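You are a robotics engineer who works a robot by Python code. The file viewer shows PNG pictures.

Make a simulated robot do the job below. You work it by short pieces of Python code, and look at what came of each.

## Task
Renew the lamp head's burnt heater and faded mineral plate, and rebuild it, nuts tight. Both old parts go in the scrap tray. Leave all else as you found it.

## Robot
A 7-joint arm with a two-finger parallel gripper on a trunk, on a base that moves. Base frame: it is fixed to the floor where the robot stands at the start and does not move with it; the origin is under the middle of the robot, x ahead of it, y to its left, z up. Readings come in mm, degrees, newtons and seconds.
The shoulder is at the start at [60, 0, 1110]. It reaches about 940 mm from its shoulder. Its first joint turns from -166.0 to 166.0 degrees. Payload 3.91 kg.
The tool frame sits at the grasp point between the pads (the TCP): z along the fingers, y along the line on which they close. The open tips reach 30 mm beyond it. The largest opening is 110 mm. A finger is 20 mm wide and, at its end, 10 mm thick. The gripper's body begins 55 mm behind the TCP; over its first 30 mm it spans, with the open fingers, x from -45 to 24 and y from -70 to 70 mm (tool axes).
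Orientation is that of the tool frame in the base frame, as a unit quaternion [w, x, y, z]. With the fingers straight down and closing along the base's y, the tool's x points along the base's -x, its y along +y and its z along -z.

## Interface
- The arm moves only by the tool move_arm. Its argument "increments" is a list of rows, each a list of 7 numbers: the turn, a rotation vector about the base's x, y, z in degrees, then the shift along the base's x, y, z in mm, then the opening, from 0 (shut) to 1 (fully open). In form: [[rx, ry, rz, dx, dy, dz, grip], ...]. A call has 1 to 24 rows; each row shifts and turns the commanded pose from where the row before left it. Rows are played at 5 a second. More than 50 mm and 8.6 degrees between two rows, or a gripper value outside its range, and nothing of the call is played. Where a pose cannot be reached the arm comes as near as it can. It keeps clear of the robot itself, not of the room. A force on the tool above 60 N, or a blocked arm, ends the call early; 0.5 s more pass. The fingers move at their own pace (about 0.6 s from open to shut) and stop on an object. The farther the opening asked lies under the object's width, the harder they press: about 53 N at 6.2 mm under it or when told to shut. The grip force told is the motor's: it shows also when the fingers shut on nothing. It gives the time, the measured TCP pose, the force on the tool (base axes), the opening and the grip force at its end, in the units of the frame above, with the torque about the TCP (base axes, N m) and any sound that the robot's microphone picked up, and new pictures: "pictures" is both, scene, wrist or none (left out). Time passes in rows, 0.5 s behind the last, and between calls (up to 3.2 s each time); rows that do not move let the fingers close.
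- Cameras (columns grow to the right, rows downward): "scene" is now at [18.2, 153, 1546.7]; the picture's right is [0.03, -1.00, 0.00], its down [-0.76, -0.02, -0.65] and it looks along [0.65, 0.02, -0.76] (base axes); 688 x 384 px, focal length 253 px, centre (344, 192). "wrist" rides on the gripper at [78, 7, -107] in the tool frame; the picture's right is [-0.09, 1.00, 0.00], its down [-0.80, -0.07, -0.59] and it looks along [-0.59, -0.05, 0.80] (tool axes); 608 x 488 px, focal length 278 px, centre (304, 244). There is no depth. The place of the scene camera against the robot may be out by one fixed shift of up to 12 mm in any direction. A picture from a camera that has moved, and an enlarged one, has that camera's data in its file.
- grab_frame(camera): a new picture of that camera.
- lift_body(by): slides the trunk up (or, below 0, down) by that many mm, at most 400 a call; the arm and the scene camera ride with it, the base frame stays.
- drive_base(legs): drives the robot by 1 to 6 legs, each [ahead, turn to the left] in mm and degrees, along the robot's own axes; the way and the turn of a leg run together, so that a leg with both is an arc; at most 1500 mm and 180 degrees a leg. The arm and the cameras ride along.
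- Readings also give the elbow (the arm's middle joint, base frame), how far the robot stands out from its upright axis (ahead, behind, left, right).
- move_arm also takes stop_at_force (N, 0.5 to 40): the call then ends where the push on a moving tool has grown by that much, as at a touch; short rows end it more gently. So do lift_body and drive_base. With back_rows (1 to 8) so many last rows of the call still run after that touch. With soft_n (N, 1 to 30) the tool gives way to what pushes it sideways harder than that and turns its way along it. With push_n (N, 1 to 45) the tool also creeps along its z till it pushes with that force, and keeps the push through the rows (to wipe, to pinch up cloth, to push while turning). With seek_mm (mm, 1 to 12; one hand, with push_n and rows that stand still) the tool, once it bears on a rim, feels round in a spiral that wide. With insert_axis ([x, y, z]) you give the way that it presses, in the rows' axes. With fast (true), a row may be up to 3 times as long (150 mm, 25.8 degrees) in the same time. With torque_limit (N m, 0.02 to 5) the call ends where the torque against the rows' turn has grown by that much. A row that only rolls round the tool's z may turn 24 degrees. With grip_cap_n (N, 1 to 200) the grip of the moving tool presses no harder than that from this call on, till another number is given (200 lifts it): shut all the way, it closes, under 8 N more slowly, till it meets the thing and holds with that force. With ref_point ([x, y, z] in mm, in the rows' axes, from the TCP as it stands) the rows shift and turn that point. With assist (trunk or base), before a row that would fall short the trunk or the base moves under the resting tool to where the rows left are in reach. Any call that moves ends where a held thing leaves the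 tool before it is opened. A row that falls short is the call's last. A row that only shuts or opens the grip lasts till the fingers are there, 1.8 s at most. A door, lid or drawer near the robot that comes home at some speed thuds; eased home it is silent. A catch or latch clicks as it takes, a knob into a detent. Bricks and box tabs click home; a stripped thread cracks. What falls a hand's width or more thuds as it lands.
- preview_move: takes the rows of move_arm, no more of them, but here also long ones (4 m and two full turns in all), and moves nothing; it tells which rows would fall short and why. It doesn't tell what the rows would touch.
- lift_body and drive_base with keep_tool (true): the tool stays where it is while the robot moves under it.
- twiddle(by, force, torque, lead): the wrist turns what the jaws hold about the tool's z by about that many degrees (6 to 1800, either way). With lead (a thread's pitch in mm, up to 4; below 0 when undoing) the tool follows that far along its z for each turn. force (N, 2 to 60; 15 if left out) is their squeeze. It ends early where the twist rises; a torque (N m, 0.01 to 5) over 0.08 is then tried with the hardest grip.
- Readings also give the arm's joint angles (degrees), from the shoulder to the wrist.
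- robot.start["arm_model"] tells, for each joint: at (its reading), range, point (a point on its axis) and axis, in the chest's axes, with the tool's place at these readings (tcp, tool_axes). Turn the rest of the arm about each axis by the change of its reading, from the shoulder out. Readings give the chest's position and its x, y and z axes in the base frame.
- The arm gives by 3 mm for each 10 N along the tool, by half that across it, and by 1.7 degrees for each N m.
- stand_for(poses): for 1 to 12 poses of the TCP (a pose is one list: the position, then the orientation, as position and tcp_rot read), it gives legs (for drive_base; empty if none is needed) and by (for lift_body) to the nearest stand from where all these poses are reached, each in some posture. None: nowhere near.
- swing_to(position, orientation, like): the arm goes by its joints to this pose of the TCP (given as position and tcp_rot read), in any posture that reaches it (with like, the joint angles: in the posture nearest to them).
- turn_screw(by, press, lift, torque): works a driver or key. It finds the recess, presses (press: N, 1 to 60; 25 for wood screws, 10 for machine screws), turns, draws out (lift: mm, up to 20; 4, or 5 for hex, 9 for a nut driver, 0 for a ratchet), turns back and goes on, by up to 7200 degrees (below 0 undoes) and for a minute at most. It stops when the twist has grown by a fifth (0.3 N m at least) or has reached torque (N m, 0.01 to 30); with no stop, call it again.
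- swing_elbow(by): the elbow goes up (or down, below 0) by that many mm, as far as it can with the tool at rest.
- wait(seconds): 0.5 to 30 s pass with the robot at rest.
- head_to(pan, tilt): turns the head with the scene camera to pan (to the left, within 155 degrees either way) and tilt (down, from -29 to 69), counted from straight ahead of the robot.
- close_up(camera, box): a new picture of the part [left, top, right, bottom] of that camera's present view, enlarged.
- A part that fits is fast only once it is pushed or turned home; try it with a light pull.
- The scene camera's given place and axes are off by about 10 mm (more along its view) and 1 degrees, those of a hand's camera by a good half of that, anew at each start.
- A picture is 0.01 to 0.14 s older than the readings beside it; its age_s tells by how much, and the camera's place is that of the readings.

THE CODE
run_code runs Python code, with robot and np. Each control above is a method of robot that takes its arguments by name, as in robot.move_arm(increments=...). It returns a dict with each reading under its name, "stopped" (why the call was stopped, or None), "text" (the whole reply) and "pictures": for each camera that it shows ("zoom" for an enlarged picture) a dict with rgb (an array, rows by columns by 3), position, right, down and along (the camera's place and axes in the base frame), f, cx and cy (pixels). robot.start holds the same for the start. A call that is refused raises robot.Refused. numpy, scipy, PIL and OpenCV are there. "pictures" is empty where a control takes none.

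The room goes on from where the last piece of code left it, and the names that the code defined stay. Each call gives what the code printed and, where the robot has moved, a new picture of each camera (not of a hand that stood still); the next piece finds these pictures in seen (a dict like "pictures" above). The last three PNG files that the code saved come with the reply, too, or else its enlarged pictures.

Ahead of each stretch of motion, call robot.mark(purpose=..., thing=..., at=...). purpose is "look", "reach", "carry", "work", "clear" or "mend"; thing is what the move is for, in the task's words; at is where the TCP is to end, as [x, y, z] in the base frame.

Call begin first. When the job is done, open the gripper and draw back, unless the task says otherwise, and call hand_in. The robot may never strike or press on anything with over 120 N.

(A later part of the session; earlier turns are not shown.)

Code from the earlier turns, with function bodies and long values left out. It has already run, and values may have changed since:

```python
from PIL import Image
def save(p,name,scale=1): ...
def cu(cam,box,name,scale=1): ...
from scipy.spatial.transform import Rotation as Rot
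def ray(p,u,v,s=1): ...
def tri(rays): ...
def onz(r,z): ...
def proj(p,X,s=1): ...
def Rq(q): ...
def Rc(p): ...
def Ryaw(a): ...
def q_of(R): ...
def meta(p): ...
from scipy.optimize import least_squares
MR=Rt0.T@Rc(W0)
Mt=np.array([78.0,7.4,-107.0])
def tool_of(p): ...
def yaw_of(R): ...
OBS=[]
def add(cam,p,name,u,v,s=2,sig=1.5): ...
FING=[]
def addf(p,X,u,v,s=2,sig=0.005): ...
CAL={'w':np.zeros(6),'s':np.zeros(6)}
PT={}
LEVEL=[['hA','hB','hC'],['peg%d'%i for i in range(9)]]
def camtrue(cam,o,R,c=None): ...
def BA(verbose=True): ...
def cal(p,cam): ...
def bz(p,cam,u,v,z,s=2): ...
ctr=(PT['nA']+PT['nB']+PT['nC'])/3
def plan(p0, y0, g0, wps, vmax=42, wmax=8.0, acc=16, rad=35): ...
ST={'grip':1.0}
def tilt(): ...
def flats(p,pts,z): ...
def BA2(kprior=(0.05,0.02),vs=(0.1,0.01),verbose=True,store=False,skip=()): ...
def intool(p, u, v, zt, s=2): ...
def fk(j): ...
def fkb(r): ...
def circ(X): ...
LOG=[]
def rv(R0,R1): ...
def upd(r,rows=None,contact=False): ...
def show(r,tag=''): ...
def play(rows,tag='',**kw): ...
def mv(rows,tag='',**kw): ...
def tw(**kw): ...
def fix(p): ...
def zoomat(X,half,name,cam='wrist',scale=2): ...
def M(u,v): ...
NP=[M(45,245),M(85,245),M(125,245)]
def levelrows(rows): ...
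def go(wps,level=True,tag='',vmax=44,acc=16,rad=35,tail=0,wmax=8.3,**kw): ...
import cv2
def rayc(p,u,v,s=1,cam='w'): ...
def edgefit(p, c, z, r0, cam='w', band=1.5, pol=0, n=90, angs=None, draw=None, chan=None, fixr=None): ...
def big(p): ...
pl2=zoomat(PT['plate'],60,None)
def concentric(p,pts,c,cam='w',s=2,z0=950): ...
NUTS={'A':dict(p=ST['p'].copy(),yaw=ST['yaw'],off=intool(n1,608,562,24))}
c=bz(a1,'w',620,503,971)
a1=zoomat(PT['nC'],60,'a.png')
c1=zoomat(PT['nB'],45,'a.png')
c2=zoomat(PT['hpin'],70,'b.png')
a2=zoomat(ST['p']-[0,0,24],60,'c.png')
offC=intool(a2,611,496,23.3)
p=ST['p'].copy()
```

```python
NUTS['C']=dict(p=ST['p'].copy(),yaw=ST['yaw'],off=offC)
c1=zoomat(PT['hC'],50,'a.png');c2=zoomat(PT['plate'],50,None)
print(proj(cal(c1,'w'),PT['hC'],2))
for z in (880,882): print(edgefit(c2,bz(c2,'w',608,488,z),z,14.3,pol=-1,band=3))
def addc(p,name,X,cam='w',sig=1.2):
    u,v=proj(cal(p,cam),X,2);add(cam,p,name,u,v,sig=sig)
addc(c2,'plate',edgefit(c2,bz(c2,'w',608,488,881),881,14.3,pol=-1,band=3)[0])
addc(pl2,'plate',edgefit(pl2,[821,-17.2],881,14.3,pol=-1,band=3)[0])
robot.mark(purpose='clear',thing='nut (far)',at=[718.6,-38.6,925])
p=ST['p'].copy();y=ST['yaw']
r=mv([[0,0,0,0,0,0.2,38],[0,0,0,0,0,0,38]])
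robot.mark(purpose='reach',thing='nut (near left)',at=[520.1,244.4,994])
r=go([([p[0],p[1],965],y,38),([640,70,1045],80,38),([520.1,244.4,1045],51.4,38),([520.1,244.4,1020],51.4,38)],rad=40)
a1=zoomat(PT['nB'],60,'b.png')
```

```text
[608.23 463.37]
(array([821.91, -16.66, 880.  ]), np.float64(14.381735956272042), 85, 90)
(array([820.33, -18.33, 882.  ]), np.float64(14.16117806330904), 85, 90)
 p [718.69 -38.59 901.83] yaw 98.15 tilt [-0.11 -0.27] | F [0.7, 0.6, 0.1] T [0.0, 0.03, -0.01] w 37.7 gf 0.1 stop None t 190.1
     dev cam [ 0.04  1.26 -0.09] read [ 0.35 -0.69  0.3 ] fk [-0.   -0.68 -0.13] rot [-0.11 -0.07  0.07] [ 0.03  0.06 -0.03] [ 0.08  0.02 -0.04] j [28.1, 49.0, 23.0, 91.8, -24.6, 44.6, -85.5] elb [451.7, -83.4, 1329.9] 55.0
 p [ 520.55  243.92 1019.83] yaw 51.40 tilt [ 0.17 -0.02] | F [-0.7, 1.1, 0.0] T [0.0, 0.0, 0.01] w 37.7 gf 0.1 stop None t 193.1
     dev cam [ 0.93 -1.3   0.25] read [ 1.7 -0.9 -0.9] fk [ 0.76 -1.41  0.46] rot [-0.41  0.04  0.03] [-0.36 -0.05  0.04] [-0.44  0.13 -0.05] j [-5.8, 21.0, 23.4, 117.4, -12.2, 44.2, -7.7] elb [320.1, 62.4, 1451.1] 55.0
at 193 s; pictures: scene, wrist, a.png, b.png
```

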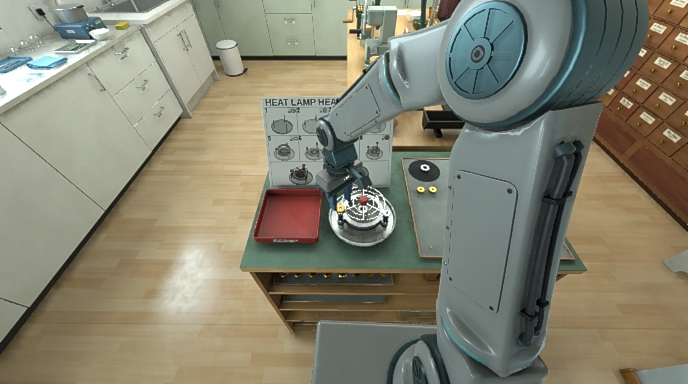

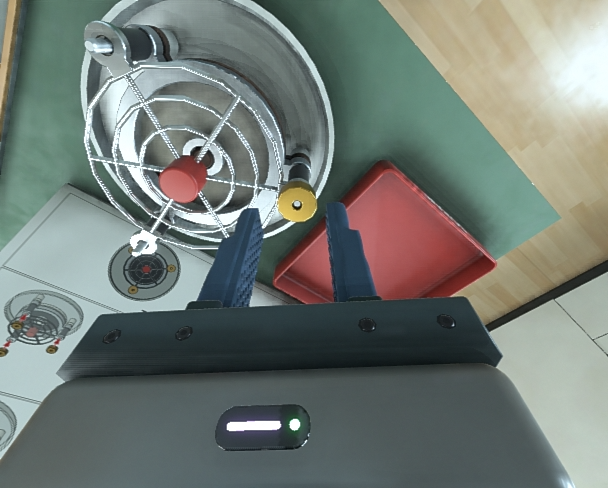

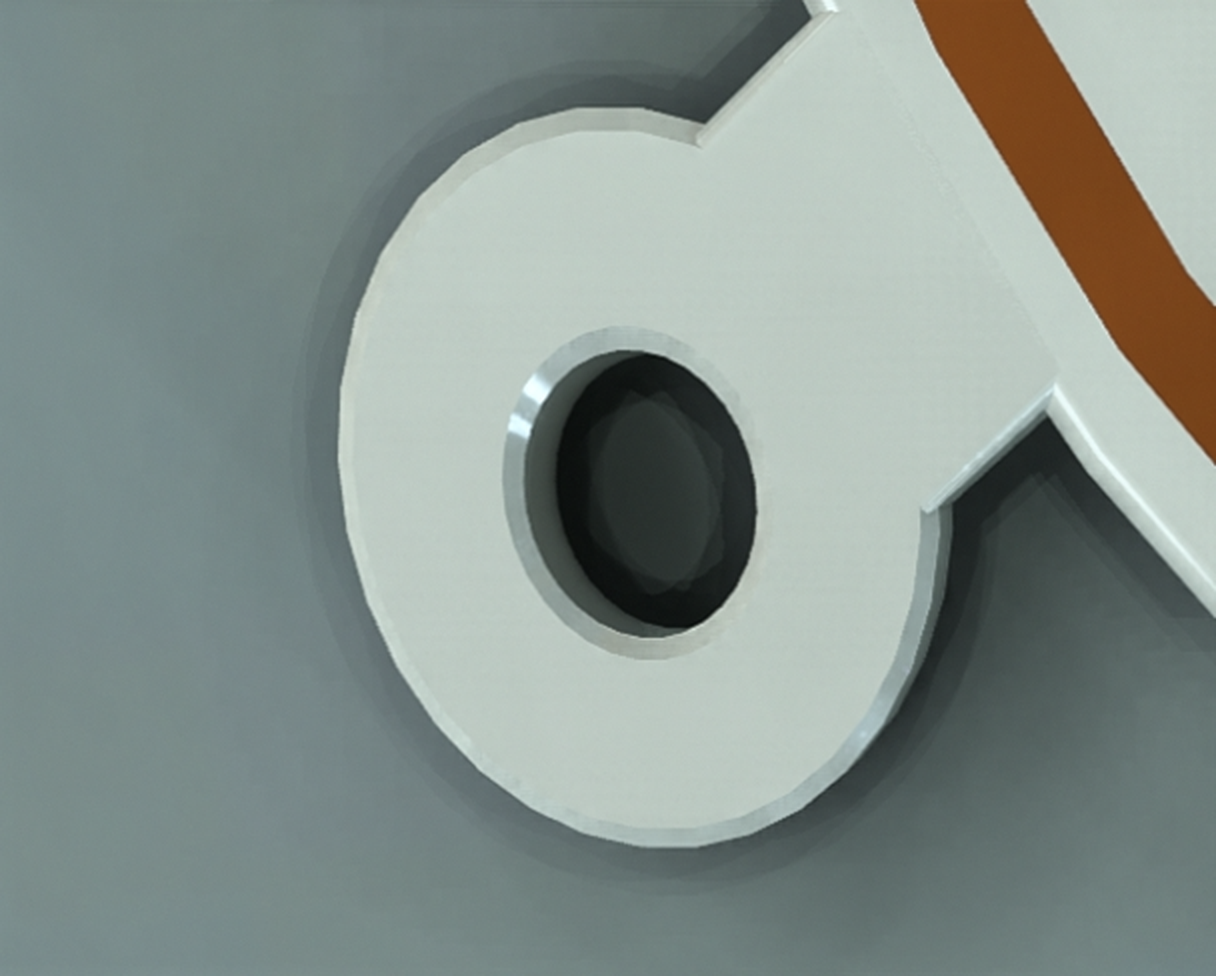

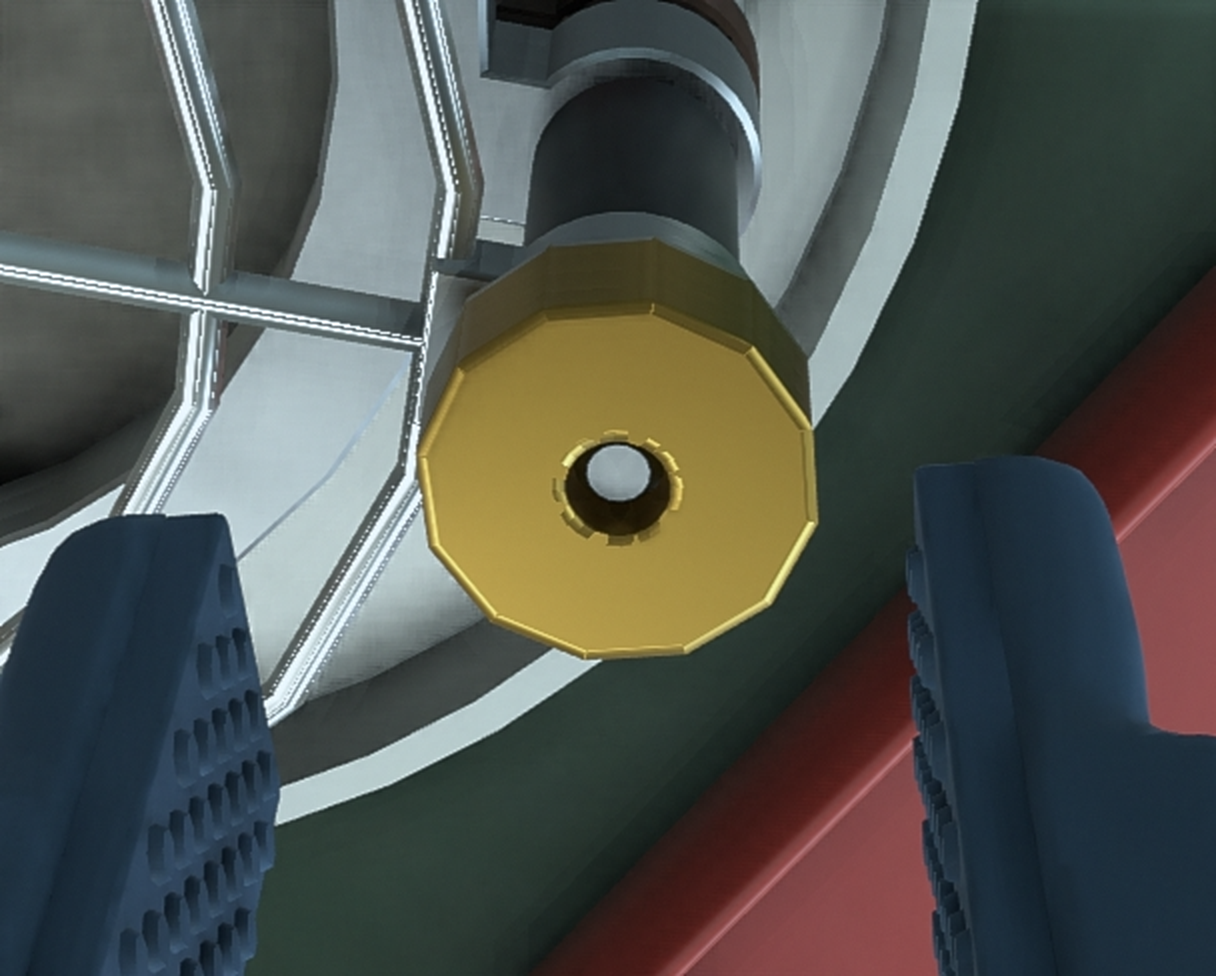

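```python
pc=np.array([L['pc'] for L in LOG]);pr=np.array([L['pr'] for L in LOG]);pf=np.array([L['pf'] for L in LOG])
for n,d in (('cam-fk',pc-pf),('read-fk',pr-pf),('cam-read',pc-pr)): print(n,d.mean(0),d.std(0))
rc=np.array([L['rc'] for L in LOG]);rr_=np.array([L['rr'] for L in LOG]);rf=np.array([L['rf'] for L in LOG])
for n,d in (('cam-fk',rc-rf),('read-fk',rr_-rf),('cam-read',rc-rr_)): print(n,d.mean(0),d.std(0))
print(np.c_[pf,(pc+pr)/2-pf])
add('w',c1,'hC',637,492,sig=2)
k1=zoomat(np.r_[PT['nA'][:2],965],45,'a.png');k2=zoomat(np.r_[PT['nC'][:2],965],45,'b.png');k3=zoomat(np.r_[ctr[:2],965],60,'c.png')
```

```text
cam-fk [-0.4   0.7  -0.28] [0.6  0.92 0.56]
read-fk [-0.46  0.22 -0.57] [0.74 0.6  0.63]
cam-read [0.06 0.49 0.29] [0.78 0.92 0.65]
cam-fk [-0.04 -0.06  0.09] [0.1  0.06 0.04]
read-fk [ 0.01 -0.03  0.03] [0.09 0.1  0.07]
cam-read [-0.05 -0.03  0.06] [0.09 0.07 0.08]
[[ 535.01  117.08 1003.79   -0.14    0.04   -0.55]
 [ 712.93    1.17  911.82   -0.48    1.21    0.14]
 [ 713.35    0.05  903.89   -0.98    0.2    -1.01]
 [ 712.7     1.16  903.25   -0.25   -0.9    -0.36]
 [ 713.33    0.09  903.4    -0.78    0.23   -0.7 ]
 [ 637.25  192.53 1023.27    0.09    1.7    -0.11]
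 [ 637.25  192.73  995.83   -0.85   -0.09   -1.43]
 [ 637.03  192.63  997.99   -1.42    0.76   -0.72]
 [ 636.96  193.17 1004.46   -0.98    0.15   -0.09]
 [ 719.3   -39.84  906.99   -0.65    0.49   -0.52]
 [ 718.65  -39.29  901.87    0.1     0.92    0.39]
 [ 718.65  -39.29  901.87    0.19    0.96    0.24]
 [ 520.86  242.99 1020.46    0.56    0.31   -0.79]]
at 193 s; pictures: a.png, b.png, c.png
```

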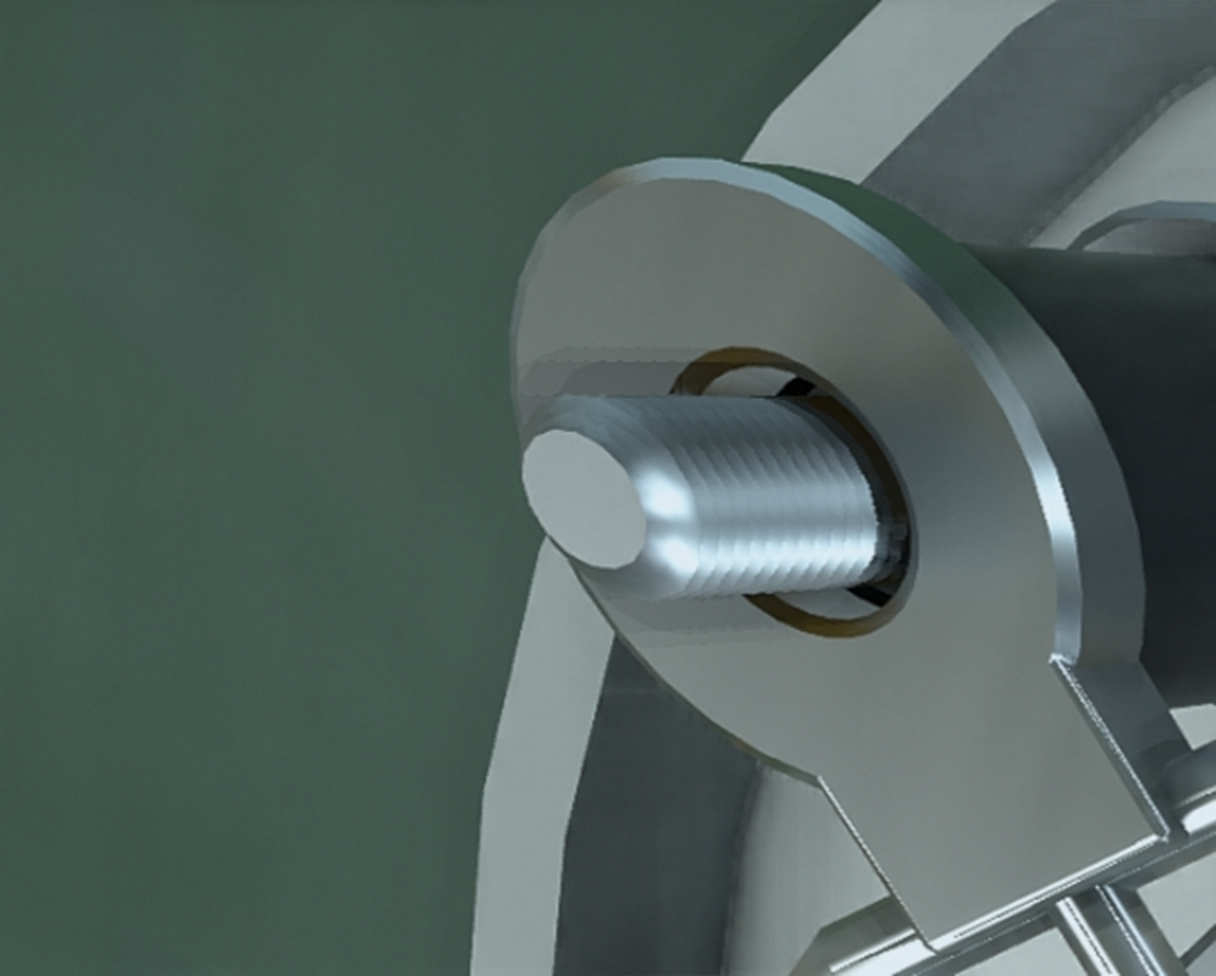

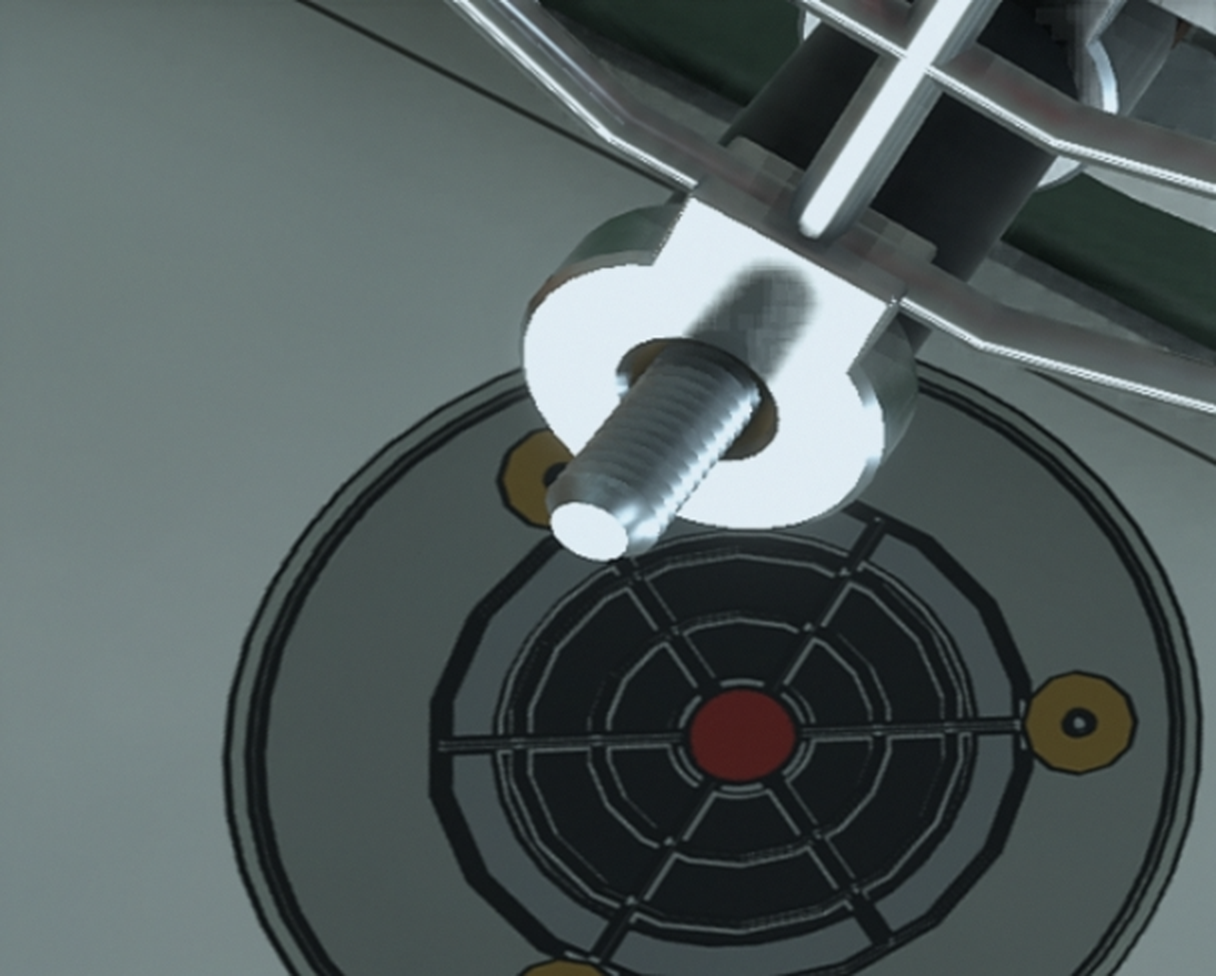

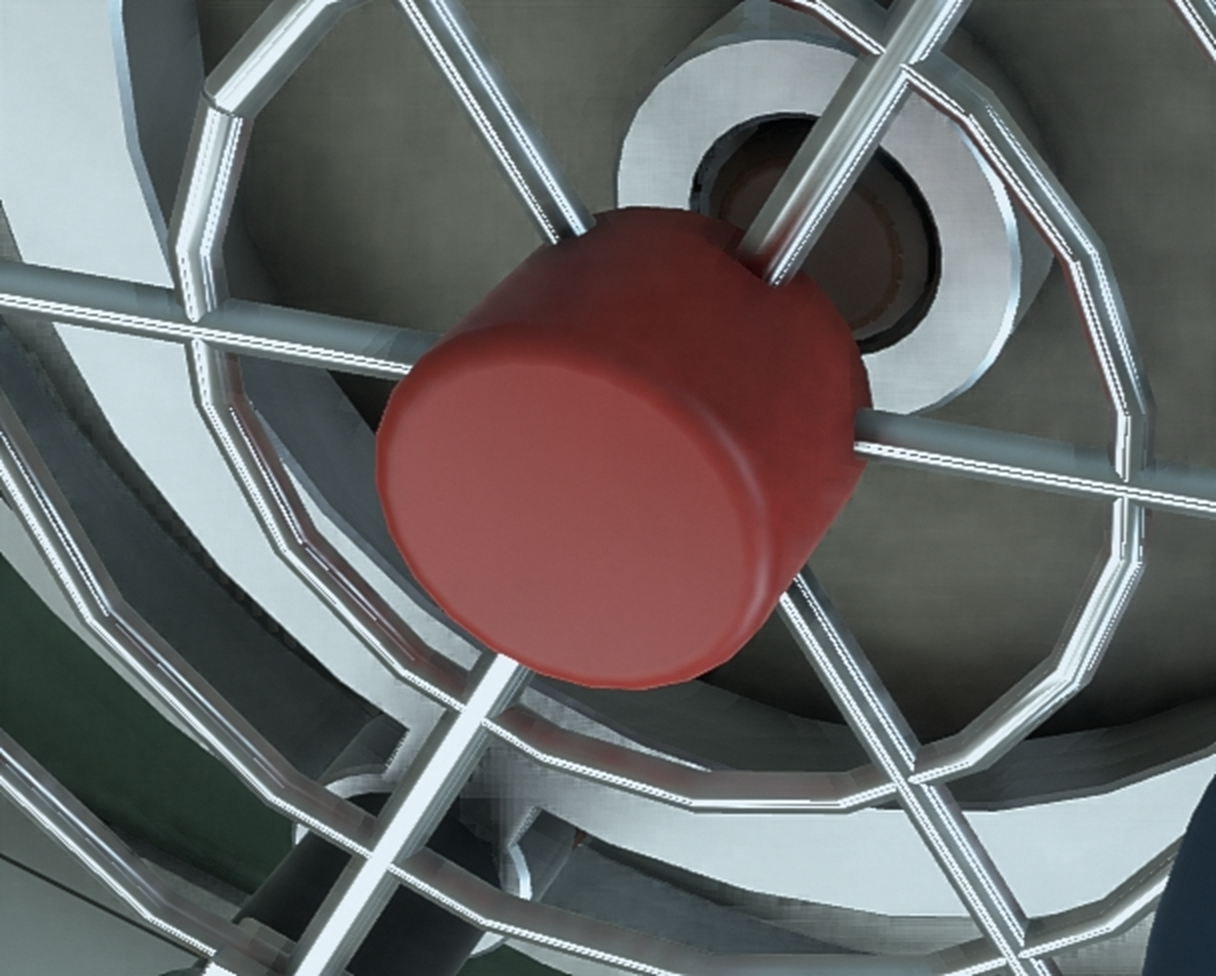

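```python
ST['fb']=np.array([0.43,-0.4,0.45]);ST['rb']=np.array([0.015,0.045,-0.06])
def meas(L): return (L['pc']+L['pr']+1.4*(L['pf']-ST['fb']))/3.4,(L['rc']+L['rr']+1.4*(L['rf']-ST['rb']))/3.4
def upd(r,rows=None,contact=False):
    p=r['pictures'].get('wrist') if r['pictures'] else None
    if p is None: p=robot.grab_frame(camera='wrist')['pictures']['wrist']
    pc,Rcm=tool_of(p);pr,Rr=np.array(r['position']),Rq(r['tcp_rot']);pf,Rf=fkb(r)
    F=np.array(r.get('mean force',r['force']))
    if rows is None or r['stopped']:
        C=(pc+pr)/2;R=Rcm;V=25.;VR=1.
    else:
        C=ST['p']+np.array(rows)[:,3:6].sum(0);R=ST['R']
        for q in rows: R=Rot.from_rotvec(np.radians(q[:3])).as_matrix()@R
        V=ST['V']+0.5**2;VR=ST['VR']+0.12**2
    L=dict(C=C.copy(),R=R.copy(),free=not(rows is None or r['stopped']),pc=pc,pr=pr,pf=pf,rc=rv(R,Rcm),rr=rv(R,Rr),rf=rv(R,Rf),j=r['joint angles'],F=F);LOG.append(L)
    m,mr=meas(L)
    K=V/(V+0.33**2);ST['p']=C+K*(m-C);ST['V']=V*(1-K)
    K=VR/(VR+0.04**2);ST['R']=Rot.from_rotvec(np.radians(K*mr)).as_matrix()@R;ST['VR']=VR*(1-K)
    y=yaw_of(ST['R']);ST['yaw']=y+360*round((ST['yawc']-y)/360)
    ST['W']=p;ST['r']=r
    return ST['p']
L=LOG[-1];m,mr=meas(L);ST['p']=L['C']+0.8*(m-L['C']);ST['R']=Rot.from_rotvec(np.radians(0.92*mr)).as_matrix()@L['R'];ST['yaw']=yaw_of(ST['R']);print(ST['p'],ST['yaw'],tilt())
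a1,k1,k2,k3=[fix(q) for q in (a1,k1,k2,k3)]
add('w',a1,'nB',617,488);add('w',a1,'sB',619,472);add('w',k1,'sA',585,498);add('w',k2,'sC',589,532)
TIES=[('sA','nA',(0,0,-2.1),0.2),('sB','nB',(0,0,-2.1),0.2),('sC','nC',(0,0,-2.1),0.2)]
LEVEL.append(['sA','sB','sC'])
for n in 'ABC': PT['s'+n]=PT['n'+n]-[0,0,2.1]
RAWV=6
def BA3(verbose=False,store=True):
    names=[n for n in sorted({o['name'] for o in OBS}) if n in PT]
    obs=[o for o in OBS if o['name'] in names]
    views=[]
    for o in obs:
        k=(o['cam'],)+tuple(o['o'])
        if k not in views: views.append(k)
    vi=np.array([views.index((o['cam'],)+tuple(o['o'])) for o in obs]);nv=len(views)
    vs=np.array([[0.6]*3+[0.08]*3 if i<RAWV else [0.35]*3+[0.06]*3 for i in range(nv)])
    idx={n:i for i,n in enumerate(names)}
    oi=np.array([idx[o['name']] for o in obs]);isw=np.array([o['cam']=='w' for o in obs])
    O=np.array([o['o'] for o in obs]);RR=np.array([o['R'] for o in obs]);xx=np.array([o['x'] for o in obs]);sg=np.array([o['sig'] for o in obs])
    b=12+6*nv
    def f(v):
        X=v[b:].reshape(-1,3);V=v[12:b].reshape(-1,6)
        d=X[oi]-O-V[vi,:3];d=d-np.cross(np.radians(V[vi,3:]),d)
        d=np.einsum('nji,nj->ni',RR,d)
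        Rw=Rot.from_rotvec(np.radians(v[3:6])).as_matrix();Rs=Rot.from_rotvec(np.radians(v[9:12])).as_matrix()
        d=np.where(isw[:,None],(d-v[:3])@Rw,(d-v[6:9])@Rs)
        s_=np.hypot(sg,0.07/np.abs(d[:,2]))
        res=[((d[:,:2]/d[:,2:]-xx)/s_[:,None]).ravel()]
        for Xf,x,s in FING:
            e=(MR.T@(Xf-Mt)-v[:3])@Rw;res.append((e[:2]/e[2]-x)/s)
        for g in LEVEL:
            z=np.array([X[idx[n],2] for n in g if n in idx])
            if len(z): res.append((z-z.mean())/0.12)
        for n1_,n2_,dd,s in TIES: res.append((X[idx[n1_]]-X[idx[n2_]]-dd)/s)
        res+= [v[:3]/5,v[3:6]/0.6,v[6:9]/12,v[9:12]/1.0,(V/vs).ravel()]
        return np.concatenate(res)
    sol=least_squares(f,np.concatenate([CAL['w'],CAL['s'],np.zeros(6*nv),np.ravel([PT[n] for n in names])]),x_scale='jac')
    v=sol.x;cov=np.linalg.inv(sol.jac.T@sol.jac);sd=np.sqrt(np.diag(cov))
    rr=f(v);ro=np.linalg.norm(rr[:2*len(obs)].reshape(-1,2),axis=1)
    print('cost %.1f rms %.2f'%(sol.cost,np.sqrt(np.mean(ro**2))),'w',v[:6],sd[:6],'s',v[6:12])
    print(' bad',[(obs[i]['name'],int(vi[i]),round(float(ro[i]),1)) for i in np.argsort(-ro)[:5]],'fing',rr[2*len(obs):2*len(obs)+2*len(FING)]*0.005*160)
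    Pn={n:v[b:].reshape(-1,3)[idx[n]] for n in names}
    VV=v[12:b].reshape(-1,6)
    for k,V in list(zip(views,VV))[0 if verbose else -2:]: print('  view',k[0],np.array(k[1:]),V)
    print(' ',{n:np.round(Pn[n],2).tolist() for n in names if not n.startswith('peg') or n in('peg0','peg3')})
    if store: CAL['w']=v[:6];CAL['s']=v[6:12];PT.update(Pn)
    return VV
VV=BA3(True)
for a,b in (('hA','hB'),('hB','hC'),('hA','hC'),('sA','sB'),('sB','sC'),('sA','sC'),('peg0','peg8')): print(a,b,np.linalg.norm(PT[a]-PT[b]))
print(bz(a1,'w',617,488,PT['nB'][2]),intool(a2,611,496,23.3))
```

```text
[ 520.83  243.55 1019.85] 51.42588316601836 [ 0.38 -0.03  0.  ]
cost 27.2 rms 0.53 w [ 5.16 -4.92 -7.74 -0.13  0.26 -0.61] [0.27 0.36 0.59 0.08 0.06 0.06] s [-0.81  9.34 20.32  0.75 -0.68 -0.27]
 bad [('hC', 2, 1.3), ('hB', 4, 1.1), ('hpin', 0, 1.0), ('hpin', 7, 0.9), ('peg2', 1, 0.9)] fing [ 0.03 -0.03 -0.8  -0.05  0.32  0.44 -0.75  0.28  0.36 -0.11 -1.03  0.03  0.4   0.67  0.44 -0.11 -1.09 -0.11  0.48  0.47]
  view s [  18.2  153.  1546.7] [ 0.07 -0.09  0.09  0.    0.   -0.01]
  view w [ 339.  -215.8 1232.1] [ 0.4  -0.03 -0.03 -0.02  0.03  0.05]
  view w [ 462.5 -166.6 1232.3] [-0.39 -0.37 -0.41  0.   -0.02 -0.03]
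  view s [  99.7  160.1 1546.6] [-0.07  0.08 -0.14  0.   -0.01  0.01]
  view w [ 456.1  115.3 1152.1] [-0.    0.85 -0.52  0.02 -0.   -0.04]
  view w [ 457.4  134.5 1101.8] [ 0.65  0.11 -0.04  0.   -0.03 -0.01]
  view w [ 581.49  137.95 1129.37] [-0.21 -0.25  0.13 -0.02  0.01  0.04]
  view w [ 699.52  241.2  1103.24] [ 0.15  0.12 -0.01 -0.02 -0.02 -0.01]
  view w [ 722.89 -117.07 1008.63] [ 0.06 -0.22  0.02 -0.01 -0.01 -0.02]
  view w [ 716.22  -77.62 1010.17] [-0.18  0.21 -0.04  0.01  0.01  0.02]
  view w [ 466.46  187.9  1127.25] [-0.04 -0.04  0.27 -0.01  0.    0.  ]
  {'cardBR': [721.59, 104.0, 860.44], 'hA': [610.78, -143.93, 872.35], 'hB': [691.74, -243.19, 872.33], 'hC': [737.19, -123.51, 872.28], 'hpin': [679.82, -170.33, 891.71], 'nA': [533.57, 117.04, 972.22], 'nB': [519.33, 244.27, 972.21], 'nC': [636.5, 192.95, 972.19], 'peg0': [497.01, -21.66, 874.01], 'peg3': [516.35, -155.0, 874.02], 'plate': [821.5, -17.58, 881.34], 'sA': [533.48, 117.17, 970.07], 'sB': [519.3, 244.26, 970.09], 'sC': [636.55, 193.01, 970.1]}
hA hB 128.09057096480493
hB hC 128.02394997093947
hA hC 128.05054055824553
sA sB 127.87721291733945
sB sC 127.95993286175809
sA sC 127.95770451397266
peg0 peg8 359.2854280831023
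[519.3  244.19 972.21] [-0.23  0.16 23.3 ]
at 193 s; pictures: none, as the robot has not moved
```

```python
r=go([([519.3,244.25,995],51.4,35)],vmax=16,acc=8)
a1=zoomat(PT['nB'],60,'a.png');print(intool(a1,608,488,ST['p'][2]-PT['nB'][2]))
robot.mark(purpose='work',thing='nut (near left)',at=[519.3,244.2,1004])
r=tw(by=-1800,force=15,torque=0.3,lead=-1.0)
if not r['stopped']: r=tw(by=-720,force=15,torque=0.3,lead=-1.0)
a2=zoomat(ST['p']-[0,0,23],60,'b.png')
```

```text
p [518.56 244.79 994.55] yaw 51.40 tilt [-0.16  0.09] | F [0.1, -0.1, 1.4] T [0.0, 0.02, 0.02] w 37.6 gf 0.0 stop None t 194.7
     dev cam [-0.53  0.6  -0.72] read [-0.9   0.55 -1.8 ] fk [-0.93  0.51  0.81] rot [ 0.19 -0.1  -0.05] [ 0.15 -0.05  0.04] [ 0.2  -0.09 -0.06] j [-6.8, 23.3, 22.5, 119.1, -13.5, 39.8, -6.3] elb [333.8, 73.5, 1443.8] 55.0
[ 0.   -0.92 22.34]
 p [ 518.82  244.44 1005.01] yaw 242.31 tilt [0.13 0.37] | F [0.3, 1.3, -1.1] T [-0.02, -0.02, 0.0] w 22.6 gf 11.3 stop it has come off its thread and is still held t 265.4
     dev cam [ 0.05  0.33 -0.27] read [-0.05 -0.33  0.27] fk [0.84 0.6  1.88] rot [0. 0. 0.] [-0.07 -0.01 -0.06] [ 0.    0.03 -0.05] j [27.0, 41.7, 69.6, 118.6, -49.3, 55.9, -165.8] elb [415.6, -41.6, 1384.7] 53.0
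     ['fingers rolled: -1090.0', 'strokes: 7']
at 265 s; pictures: scene, wrist, a.png, b.png
```

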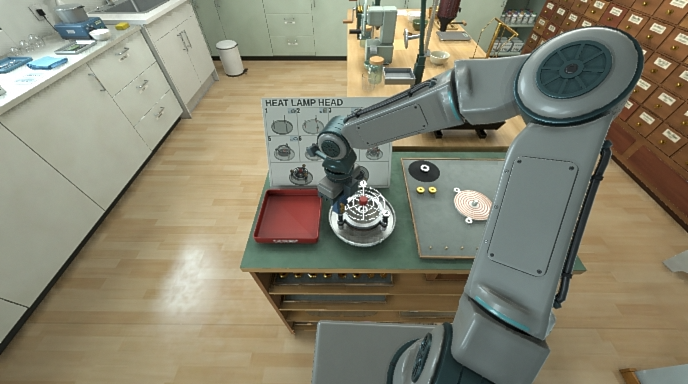

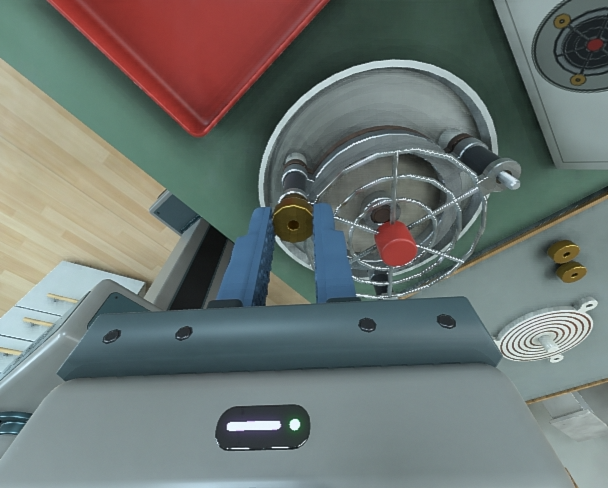

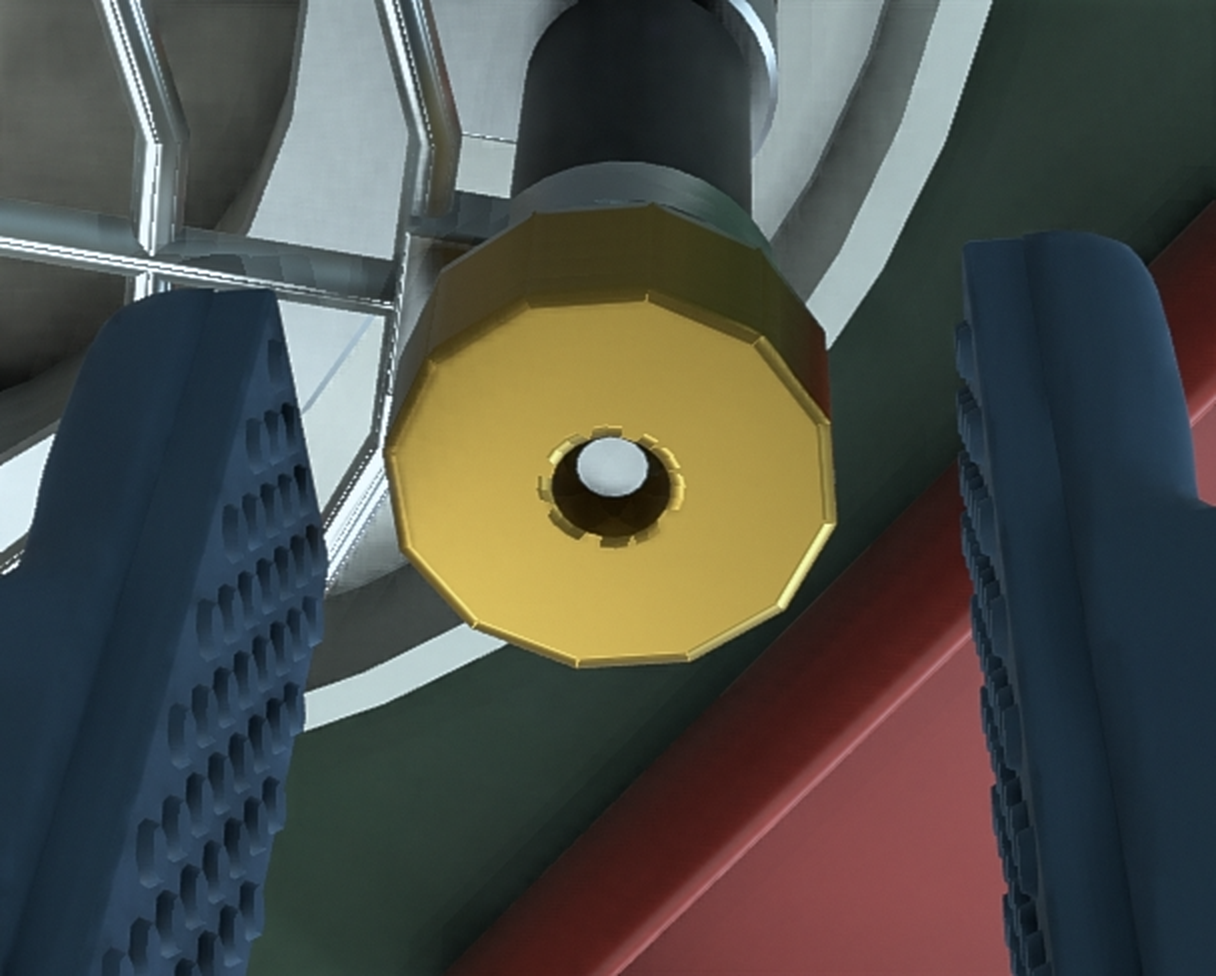

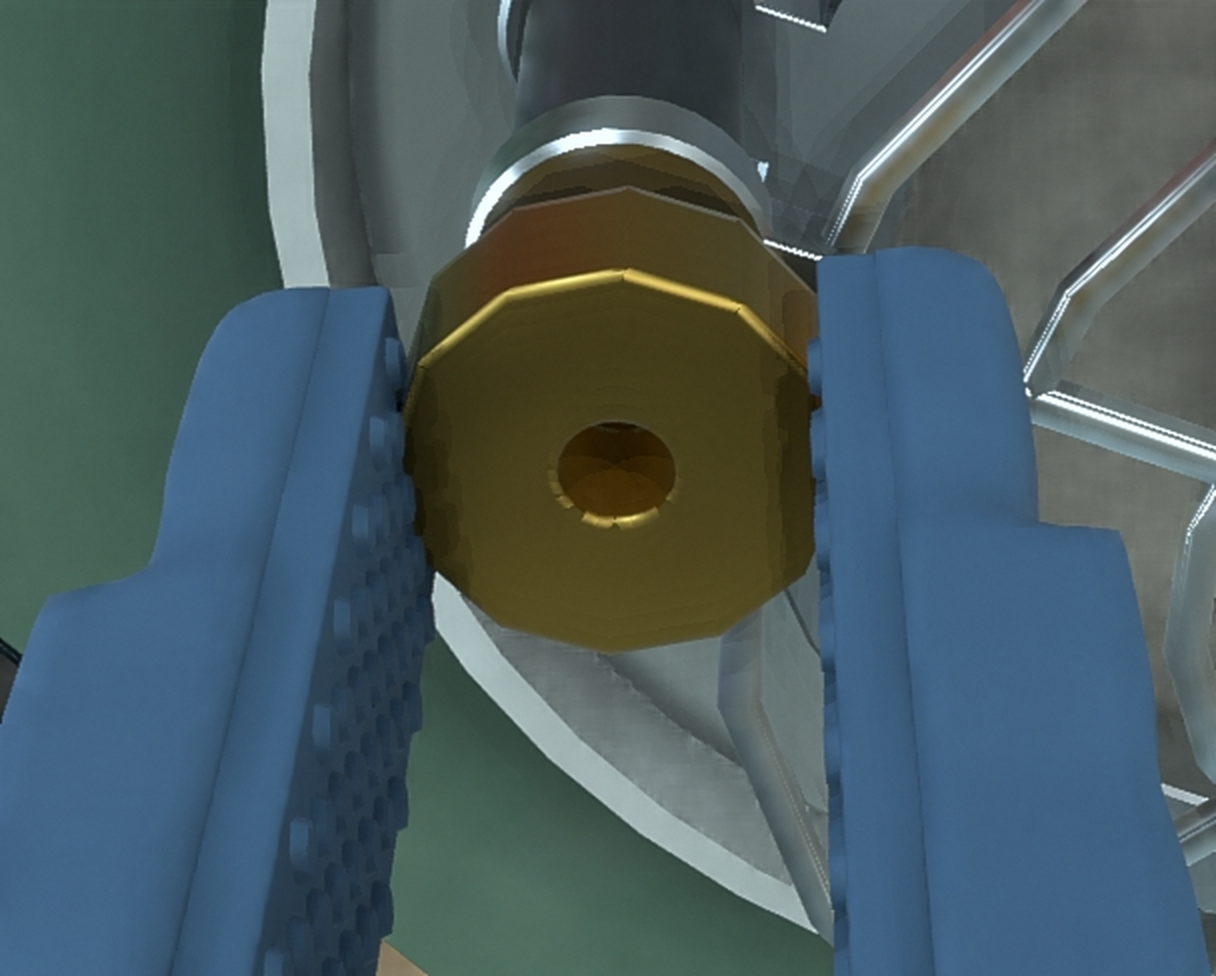

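```python
def upd(r,rows=None):
    p=r['pictures'].get('wrist') if r['pictures'] else None
    if p is None: p=robot.grab_frame(camera='wrist')['pictures']['wrist']
    pc,Rcm=tool_of(p);pr,Rr=np.array(r['position']),Rq(r['tcp_rot']);pf,Rf=fkb(r)
    F=np.array(r.get('mean force',r['force']))
    long=0
    if rows is None:
        C=(pc+pr)/2;R=Rcm;V=np.full(3,25.);VR=1.
    else:
        rows=np.array(rows);D=rows[:,3:6].sum(0);long=np.linalg.norm(D[:2])>30
        C=ST['p']+D;R=ST['R']
        for q in rows: R=Rot.from_rotvec(np.radians(q[:3])).as_matrix()@R
        V=ST['V']+np.full(3,0.12**2);VR=ST['VR']+0.02**2
        if r['stopped']:
            V=V+np.where(np.abs(D)>0.8,400.,0.02)
            if np.abs(rows[:,:3]).sum()>0.5: VR=100.
    L=dict(C=C.copy(),R=R.copy(),pc=pc,pr=pr,pf=pf,rc=rv(R,Rcm),rr=rv(R,Rr),rf=rv(R,Rf),j=r['joint angles'],F=F);LOG.append(L)
    m,mr=meas(L)
    te,tr=(0.8,0.2) if long else (0.35,0.07)   # how far the arm may stand off its command
    if rows is not None and not r['stopped'] and np.linalg.norm(F)>3: te=2.
    K=V/(V+0.33**2+te**2);ST['p']=C+K*(m-C);ST['V']=V*(1-K)
    Ka=(V+te**2)/(V+te**2+0.33**2);ST['pa']=C+Ka*(m-C)
    K=VR/(VR+0.04**2+tr**2);ST['R']=Rot.from_rotvec(np.radians(K*mr)).as_matrix()@R;Ka=(VR+tr**2)/(VR+tr**2+0.04**2);ST['VR']=VR*(1-K)
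    ST['Ra']=Rot.from_rotvec(np.radians(Ka*mr)).as_matrix()@R
    y=yaw_of(ST['R']);ST['yaw']=y+360*round((ST['yawc']-y)/360)
    ST['W']=p;ST['r']=r
def show(r,tag=''):
    L=LOG[-1]
    print(tag,'p',ST['p'],'act',ST['pa']-ST['p'],'yaw %.2f'%ST['yaw'],'tilt',tilt()[:2],'actrot',rv(ST['R'],ST['Ra']),'| F',r.get('mean force',r['force']),'T',r['ft_torque'],'w',r['gripper_width'],'gf',r['grasp_force'],'t',r['clock'])
    print('     dev',meas(L)[0]-L['C'],'j',r['joint angles'],'elb',r['elbow'],r['trunk travel left (down, up)'][1],'stop:',r['stopped'])
    ex=[l for l in r['text'].split('\n') if l.split(':')[0] not in ('clock','position','tcp_rot','force','mean force','ft_torque','gripper_width','grasp_force','joint angles','elbow','trunk travel left (down, up)','robot x, y, heading','stands out','chest position','chest axes','head pan, tilt','stopped',"joints allow a turn about the tool's z of") and l!=r['stopped']]
    if ex: print('    ',ex)
def fix(p):
    q=dict(p);R=ST['Ra']@MR;q.update(position=ST['pa']+ST['Ra']@Mt,right=R[:,0],down=R[:,1],along=R[:,2]);return q
ST['pa']=ST['p'].copy();ST['Ra']=ST['R'].copy();ST['V']=np.full(3,0.2)
k2=zoomat(PT['sC'],40,'a.png');print(proj(cal(k2,'w'),PT['sC'],2))
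offB=intool(a2,616,469,24);print(offB)
p=ST['p'].copy();ST['grip']=0
robot.mark(purpose='carry',thing='nut (near left)',at=[*NP[2],903])
r=go([([p[0],p[1],1042],ST['yaw']-2,0),([660,22,1030],140,0),([*NP[2],950],98,0),([*NP[2],908],98,0)],grip_cap_n=20,rad=22,vmax=48,wmax=8.5,acc=20)
r=mv([[0,0,0,0,0,-2,0]]*5,stop_at_force=3)
```

```text
[608.53 487.22]
[ 0.57  0.32 24.  ]
 p [724.77 -78.29 908.05] act [ 1.02 -0.56  0.14] yaw 98.00 tilt [ 0.   -0.01] actrot [-0.01  0.16  0.1 ] | F [0.5, 0.3, -1.4] T [0.01, 0.0, 0.03] w 22.5 gf 15.4 t 270.4
     dev [ 1.54 -0.84  0.21] j [36.3, 51.8, 30.6, 88.7, -32.2, 48.7, -84.6] elb [446.2, -126.4, 1319.9] 53.0 stop: None
 p [724.99 -78.37 904.96] act [ 0.14 -0.05  0.  ] yaw 98.01 tilt [-0.   -0.08] actrot [0.01 0.15 0.01] | F [-0.8, -0.2, 0.4] T [0.03, 0.02, 0.0] w 22.5 gf 16.0 t 271.7
     dev [ 0.48 -0.17  6.92] j [36.2, 52.0, 30.4, 88.9, -32.3, 48.4, -84.4] elb [449.4, -128.2, 1320.3] 53.0 stop: stopped in row 4: the force on the tool changed by as much as was asked; the commanded pose now lies on the row's line, as far along as the tool got
at 272 s; pictures: scene, wrist, a.png
```

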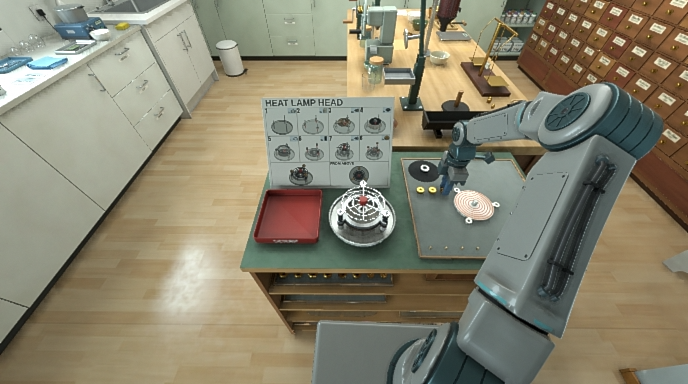

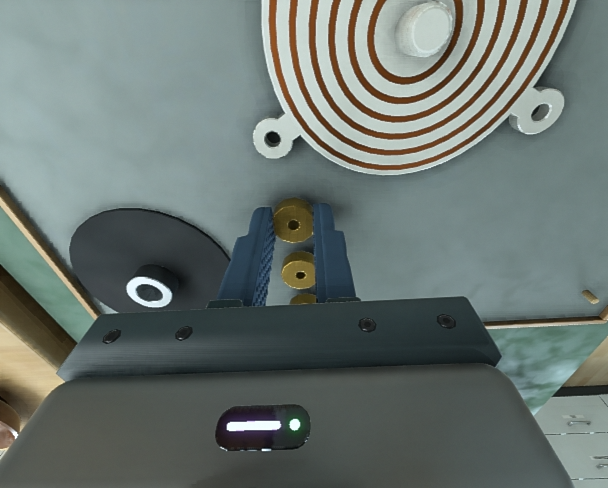

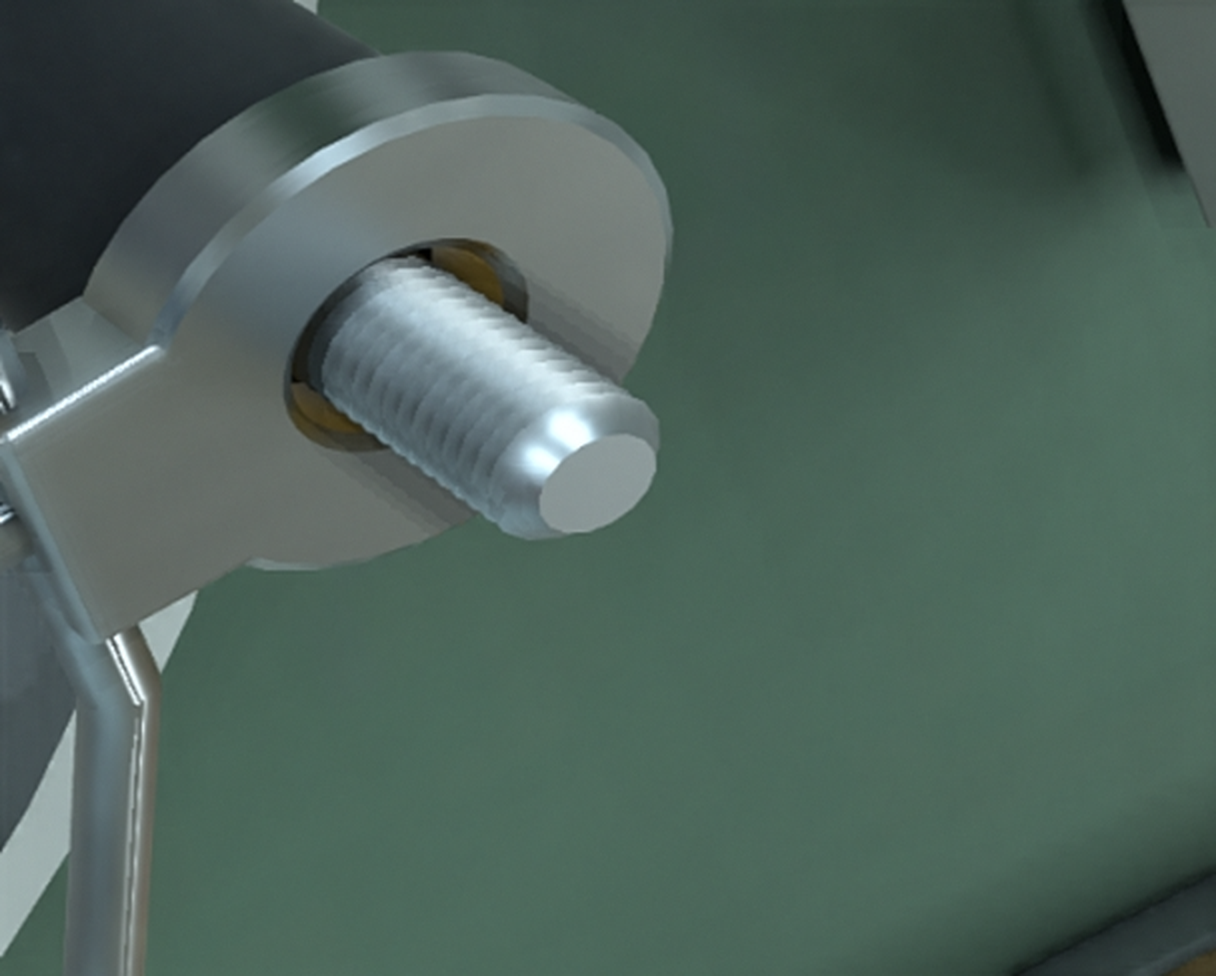

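```python
NUTS['B']=dict(p=ST['p'].copy(),yaw=ST['yaw'],off=offB)
add('w',k2,'sC',597,483)
c1=zoomat(PT['hC'],45,None);c2=zoomat(PT['hA'],45,None);c3=zoomat(PT['hpin'],50,None);c4=zoomat(PT['plate'],45,None)
ims=[]
for q,n,r0,pol in ((c1,'hC',4.5,0),(c2,'hA',4.5,0),(c3,'hpin',5.6,0),(c4,'plate',14.2,-1)):
    im=big(q);res=edgefit(q,PT[n],PT[n][2]-(0.5 if n in('hA','hC') else 0),r0 if n not in('hA','hC') else 3.95,pol=pol if n not in('hA','hC') else 1,band=1.2,draw=im);print(n,res,PT[n]);ims.append(cv2.resize(im,(608,488),interpolation=cv2.INTER_AREA))
Image.fromarray(np.vstack([np.hstack(ims[:2]),np.hstack(ims[2:])])).save('a.png')
ctr=(PT['sA']+PT['sB']+PT['sC'])/3;print('ctr',ctr,[np.degrees(np.arctan2(*(PT[k]-ctr)[1::-1])) for k in ('sA','sB','sC')])
print('knob top',concentric(k3,[(376,470),(392,545),(440,617),(510,665),(600,687),(690,680),(385,410)],ctr))
print('knob bottom',concentric(k3,[(640,206),(700,213),(800,266),(850,330),(868,385),(600,214)],ctr))
print('hub top',concentric(k3,[(618,190),(640,112),(700,55),(770,40),(990,160),(1012,250),(985,355),(940,398)],ctr))
print('eyelet',concentric(k1,[(523,340),(545,250),(620,185),(700,178),(800,212),(950,330),(1030,480),(1057,610)],PT['sA']))
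print(camtrue('w',Mt,MR)[0])
```

```text
hC (array([ 737.08, -123.28,  871.78]), np.float64(3.8862008535625465), 90, 90) [ 737.19 -123.51  872.28]
hA (array([ 610.14, -143.75,  871.85]), np.float64(3.8843074783030196), 88, 90) [ 610.78 -143.93  872.35]
hpin (array([ 679.19, -170.1 ,  891.71]), np.float64(6.758841981554795), 58, 90) [ 679.82 -170.33  891.71]
plate (array([822.06, -16.95, 881.34]), np.float64(14.431388736952465), 89, 90) [821.5  -17.58 881.34]
ctr [563.11 184.82 970.09] [np.float64(-113.6539519592674), np.float64(126.38825433009974), np.float64(6.366285823760368)]
knob top (array([1130.57,  106.29]), array([0., 0., 0., 0., 0., 0., 0.]))
knob bottom (array([950.22,  11.37]), array([-0.02, -0.11,  0.01,  0.06,  0.07, -0.  ]))
hub top (array([922.72,  14.36]), array([ 0.2 , -0.11, -0.17, -0.32,  0.48, -0.07, -0.11,  0.09]))
eyelet (array([957.31,   9.23]), array([-0.03,  0.07,  0.05, -0.04, -0.18,  0.03, -0.08,  0.18]))
[  86.07   13.3  -110.3 ]
at 272 s; pictures: a.png
```

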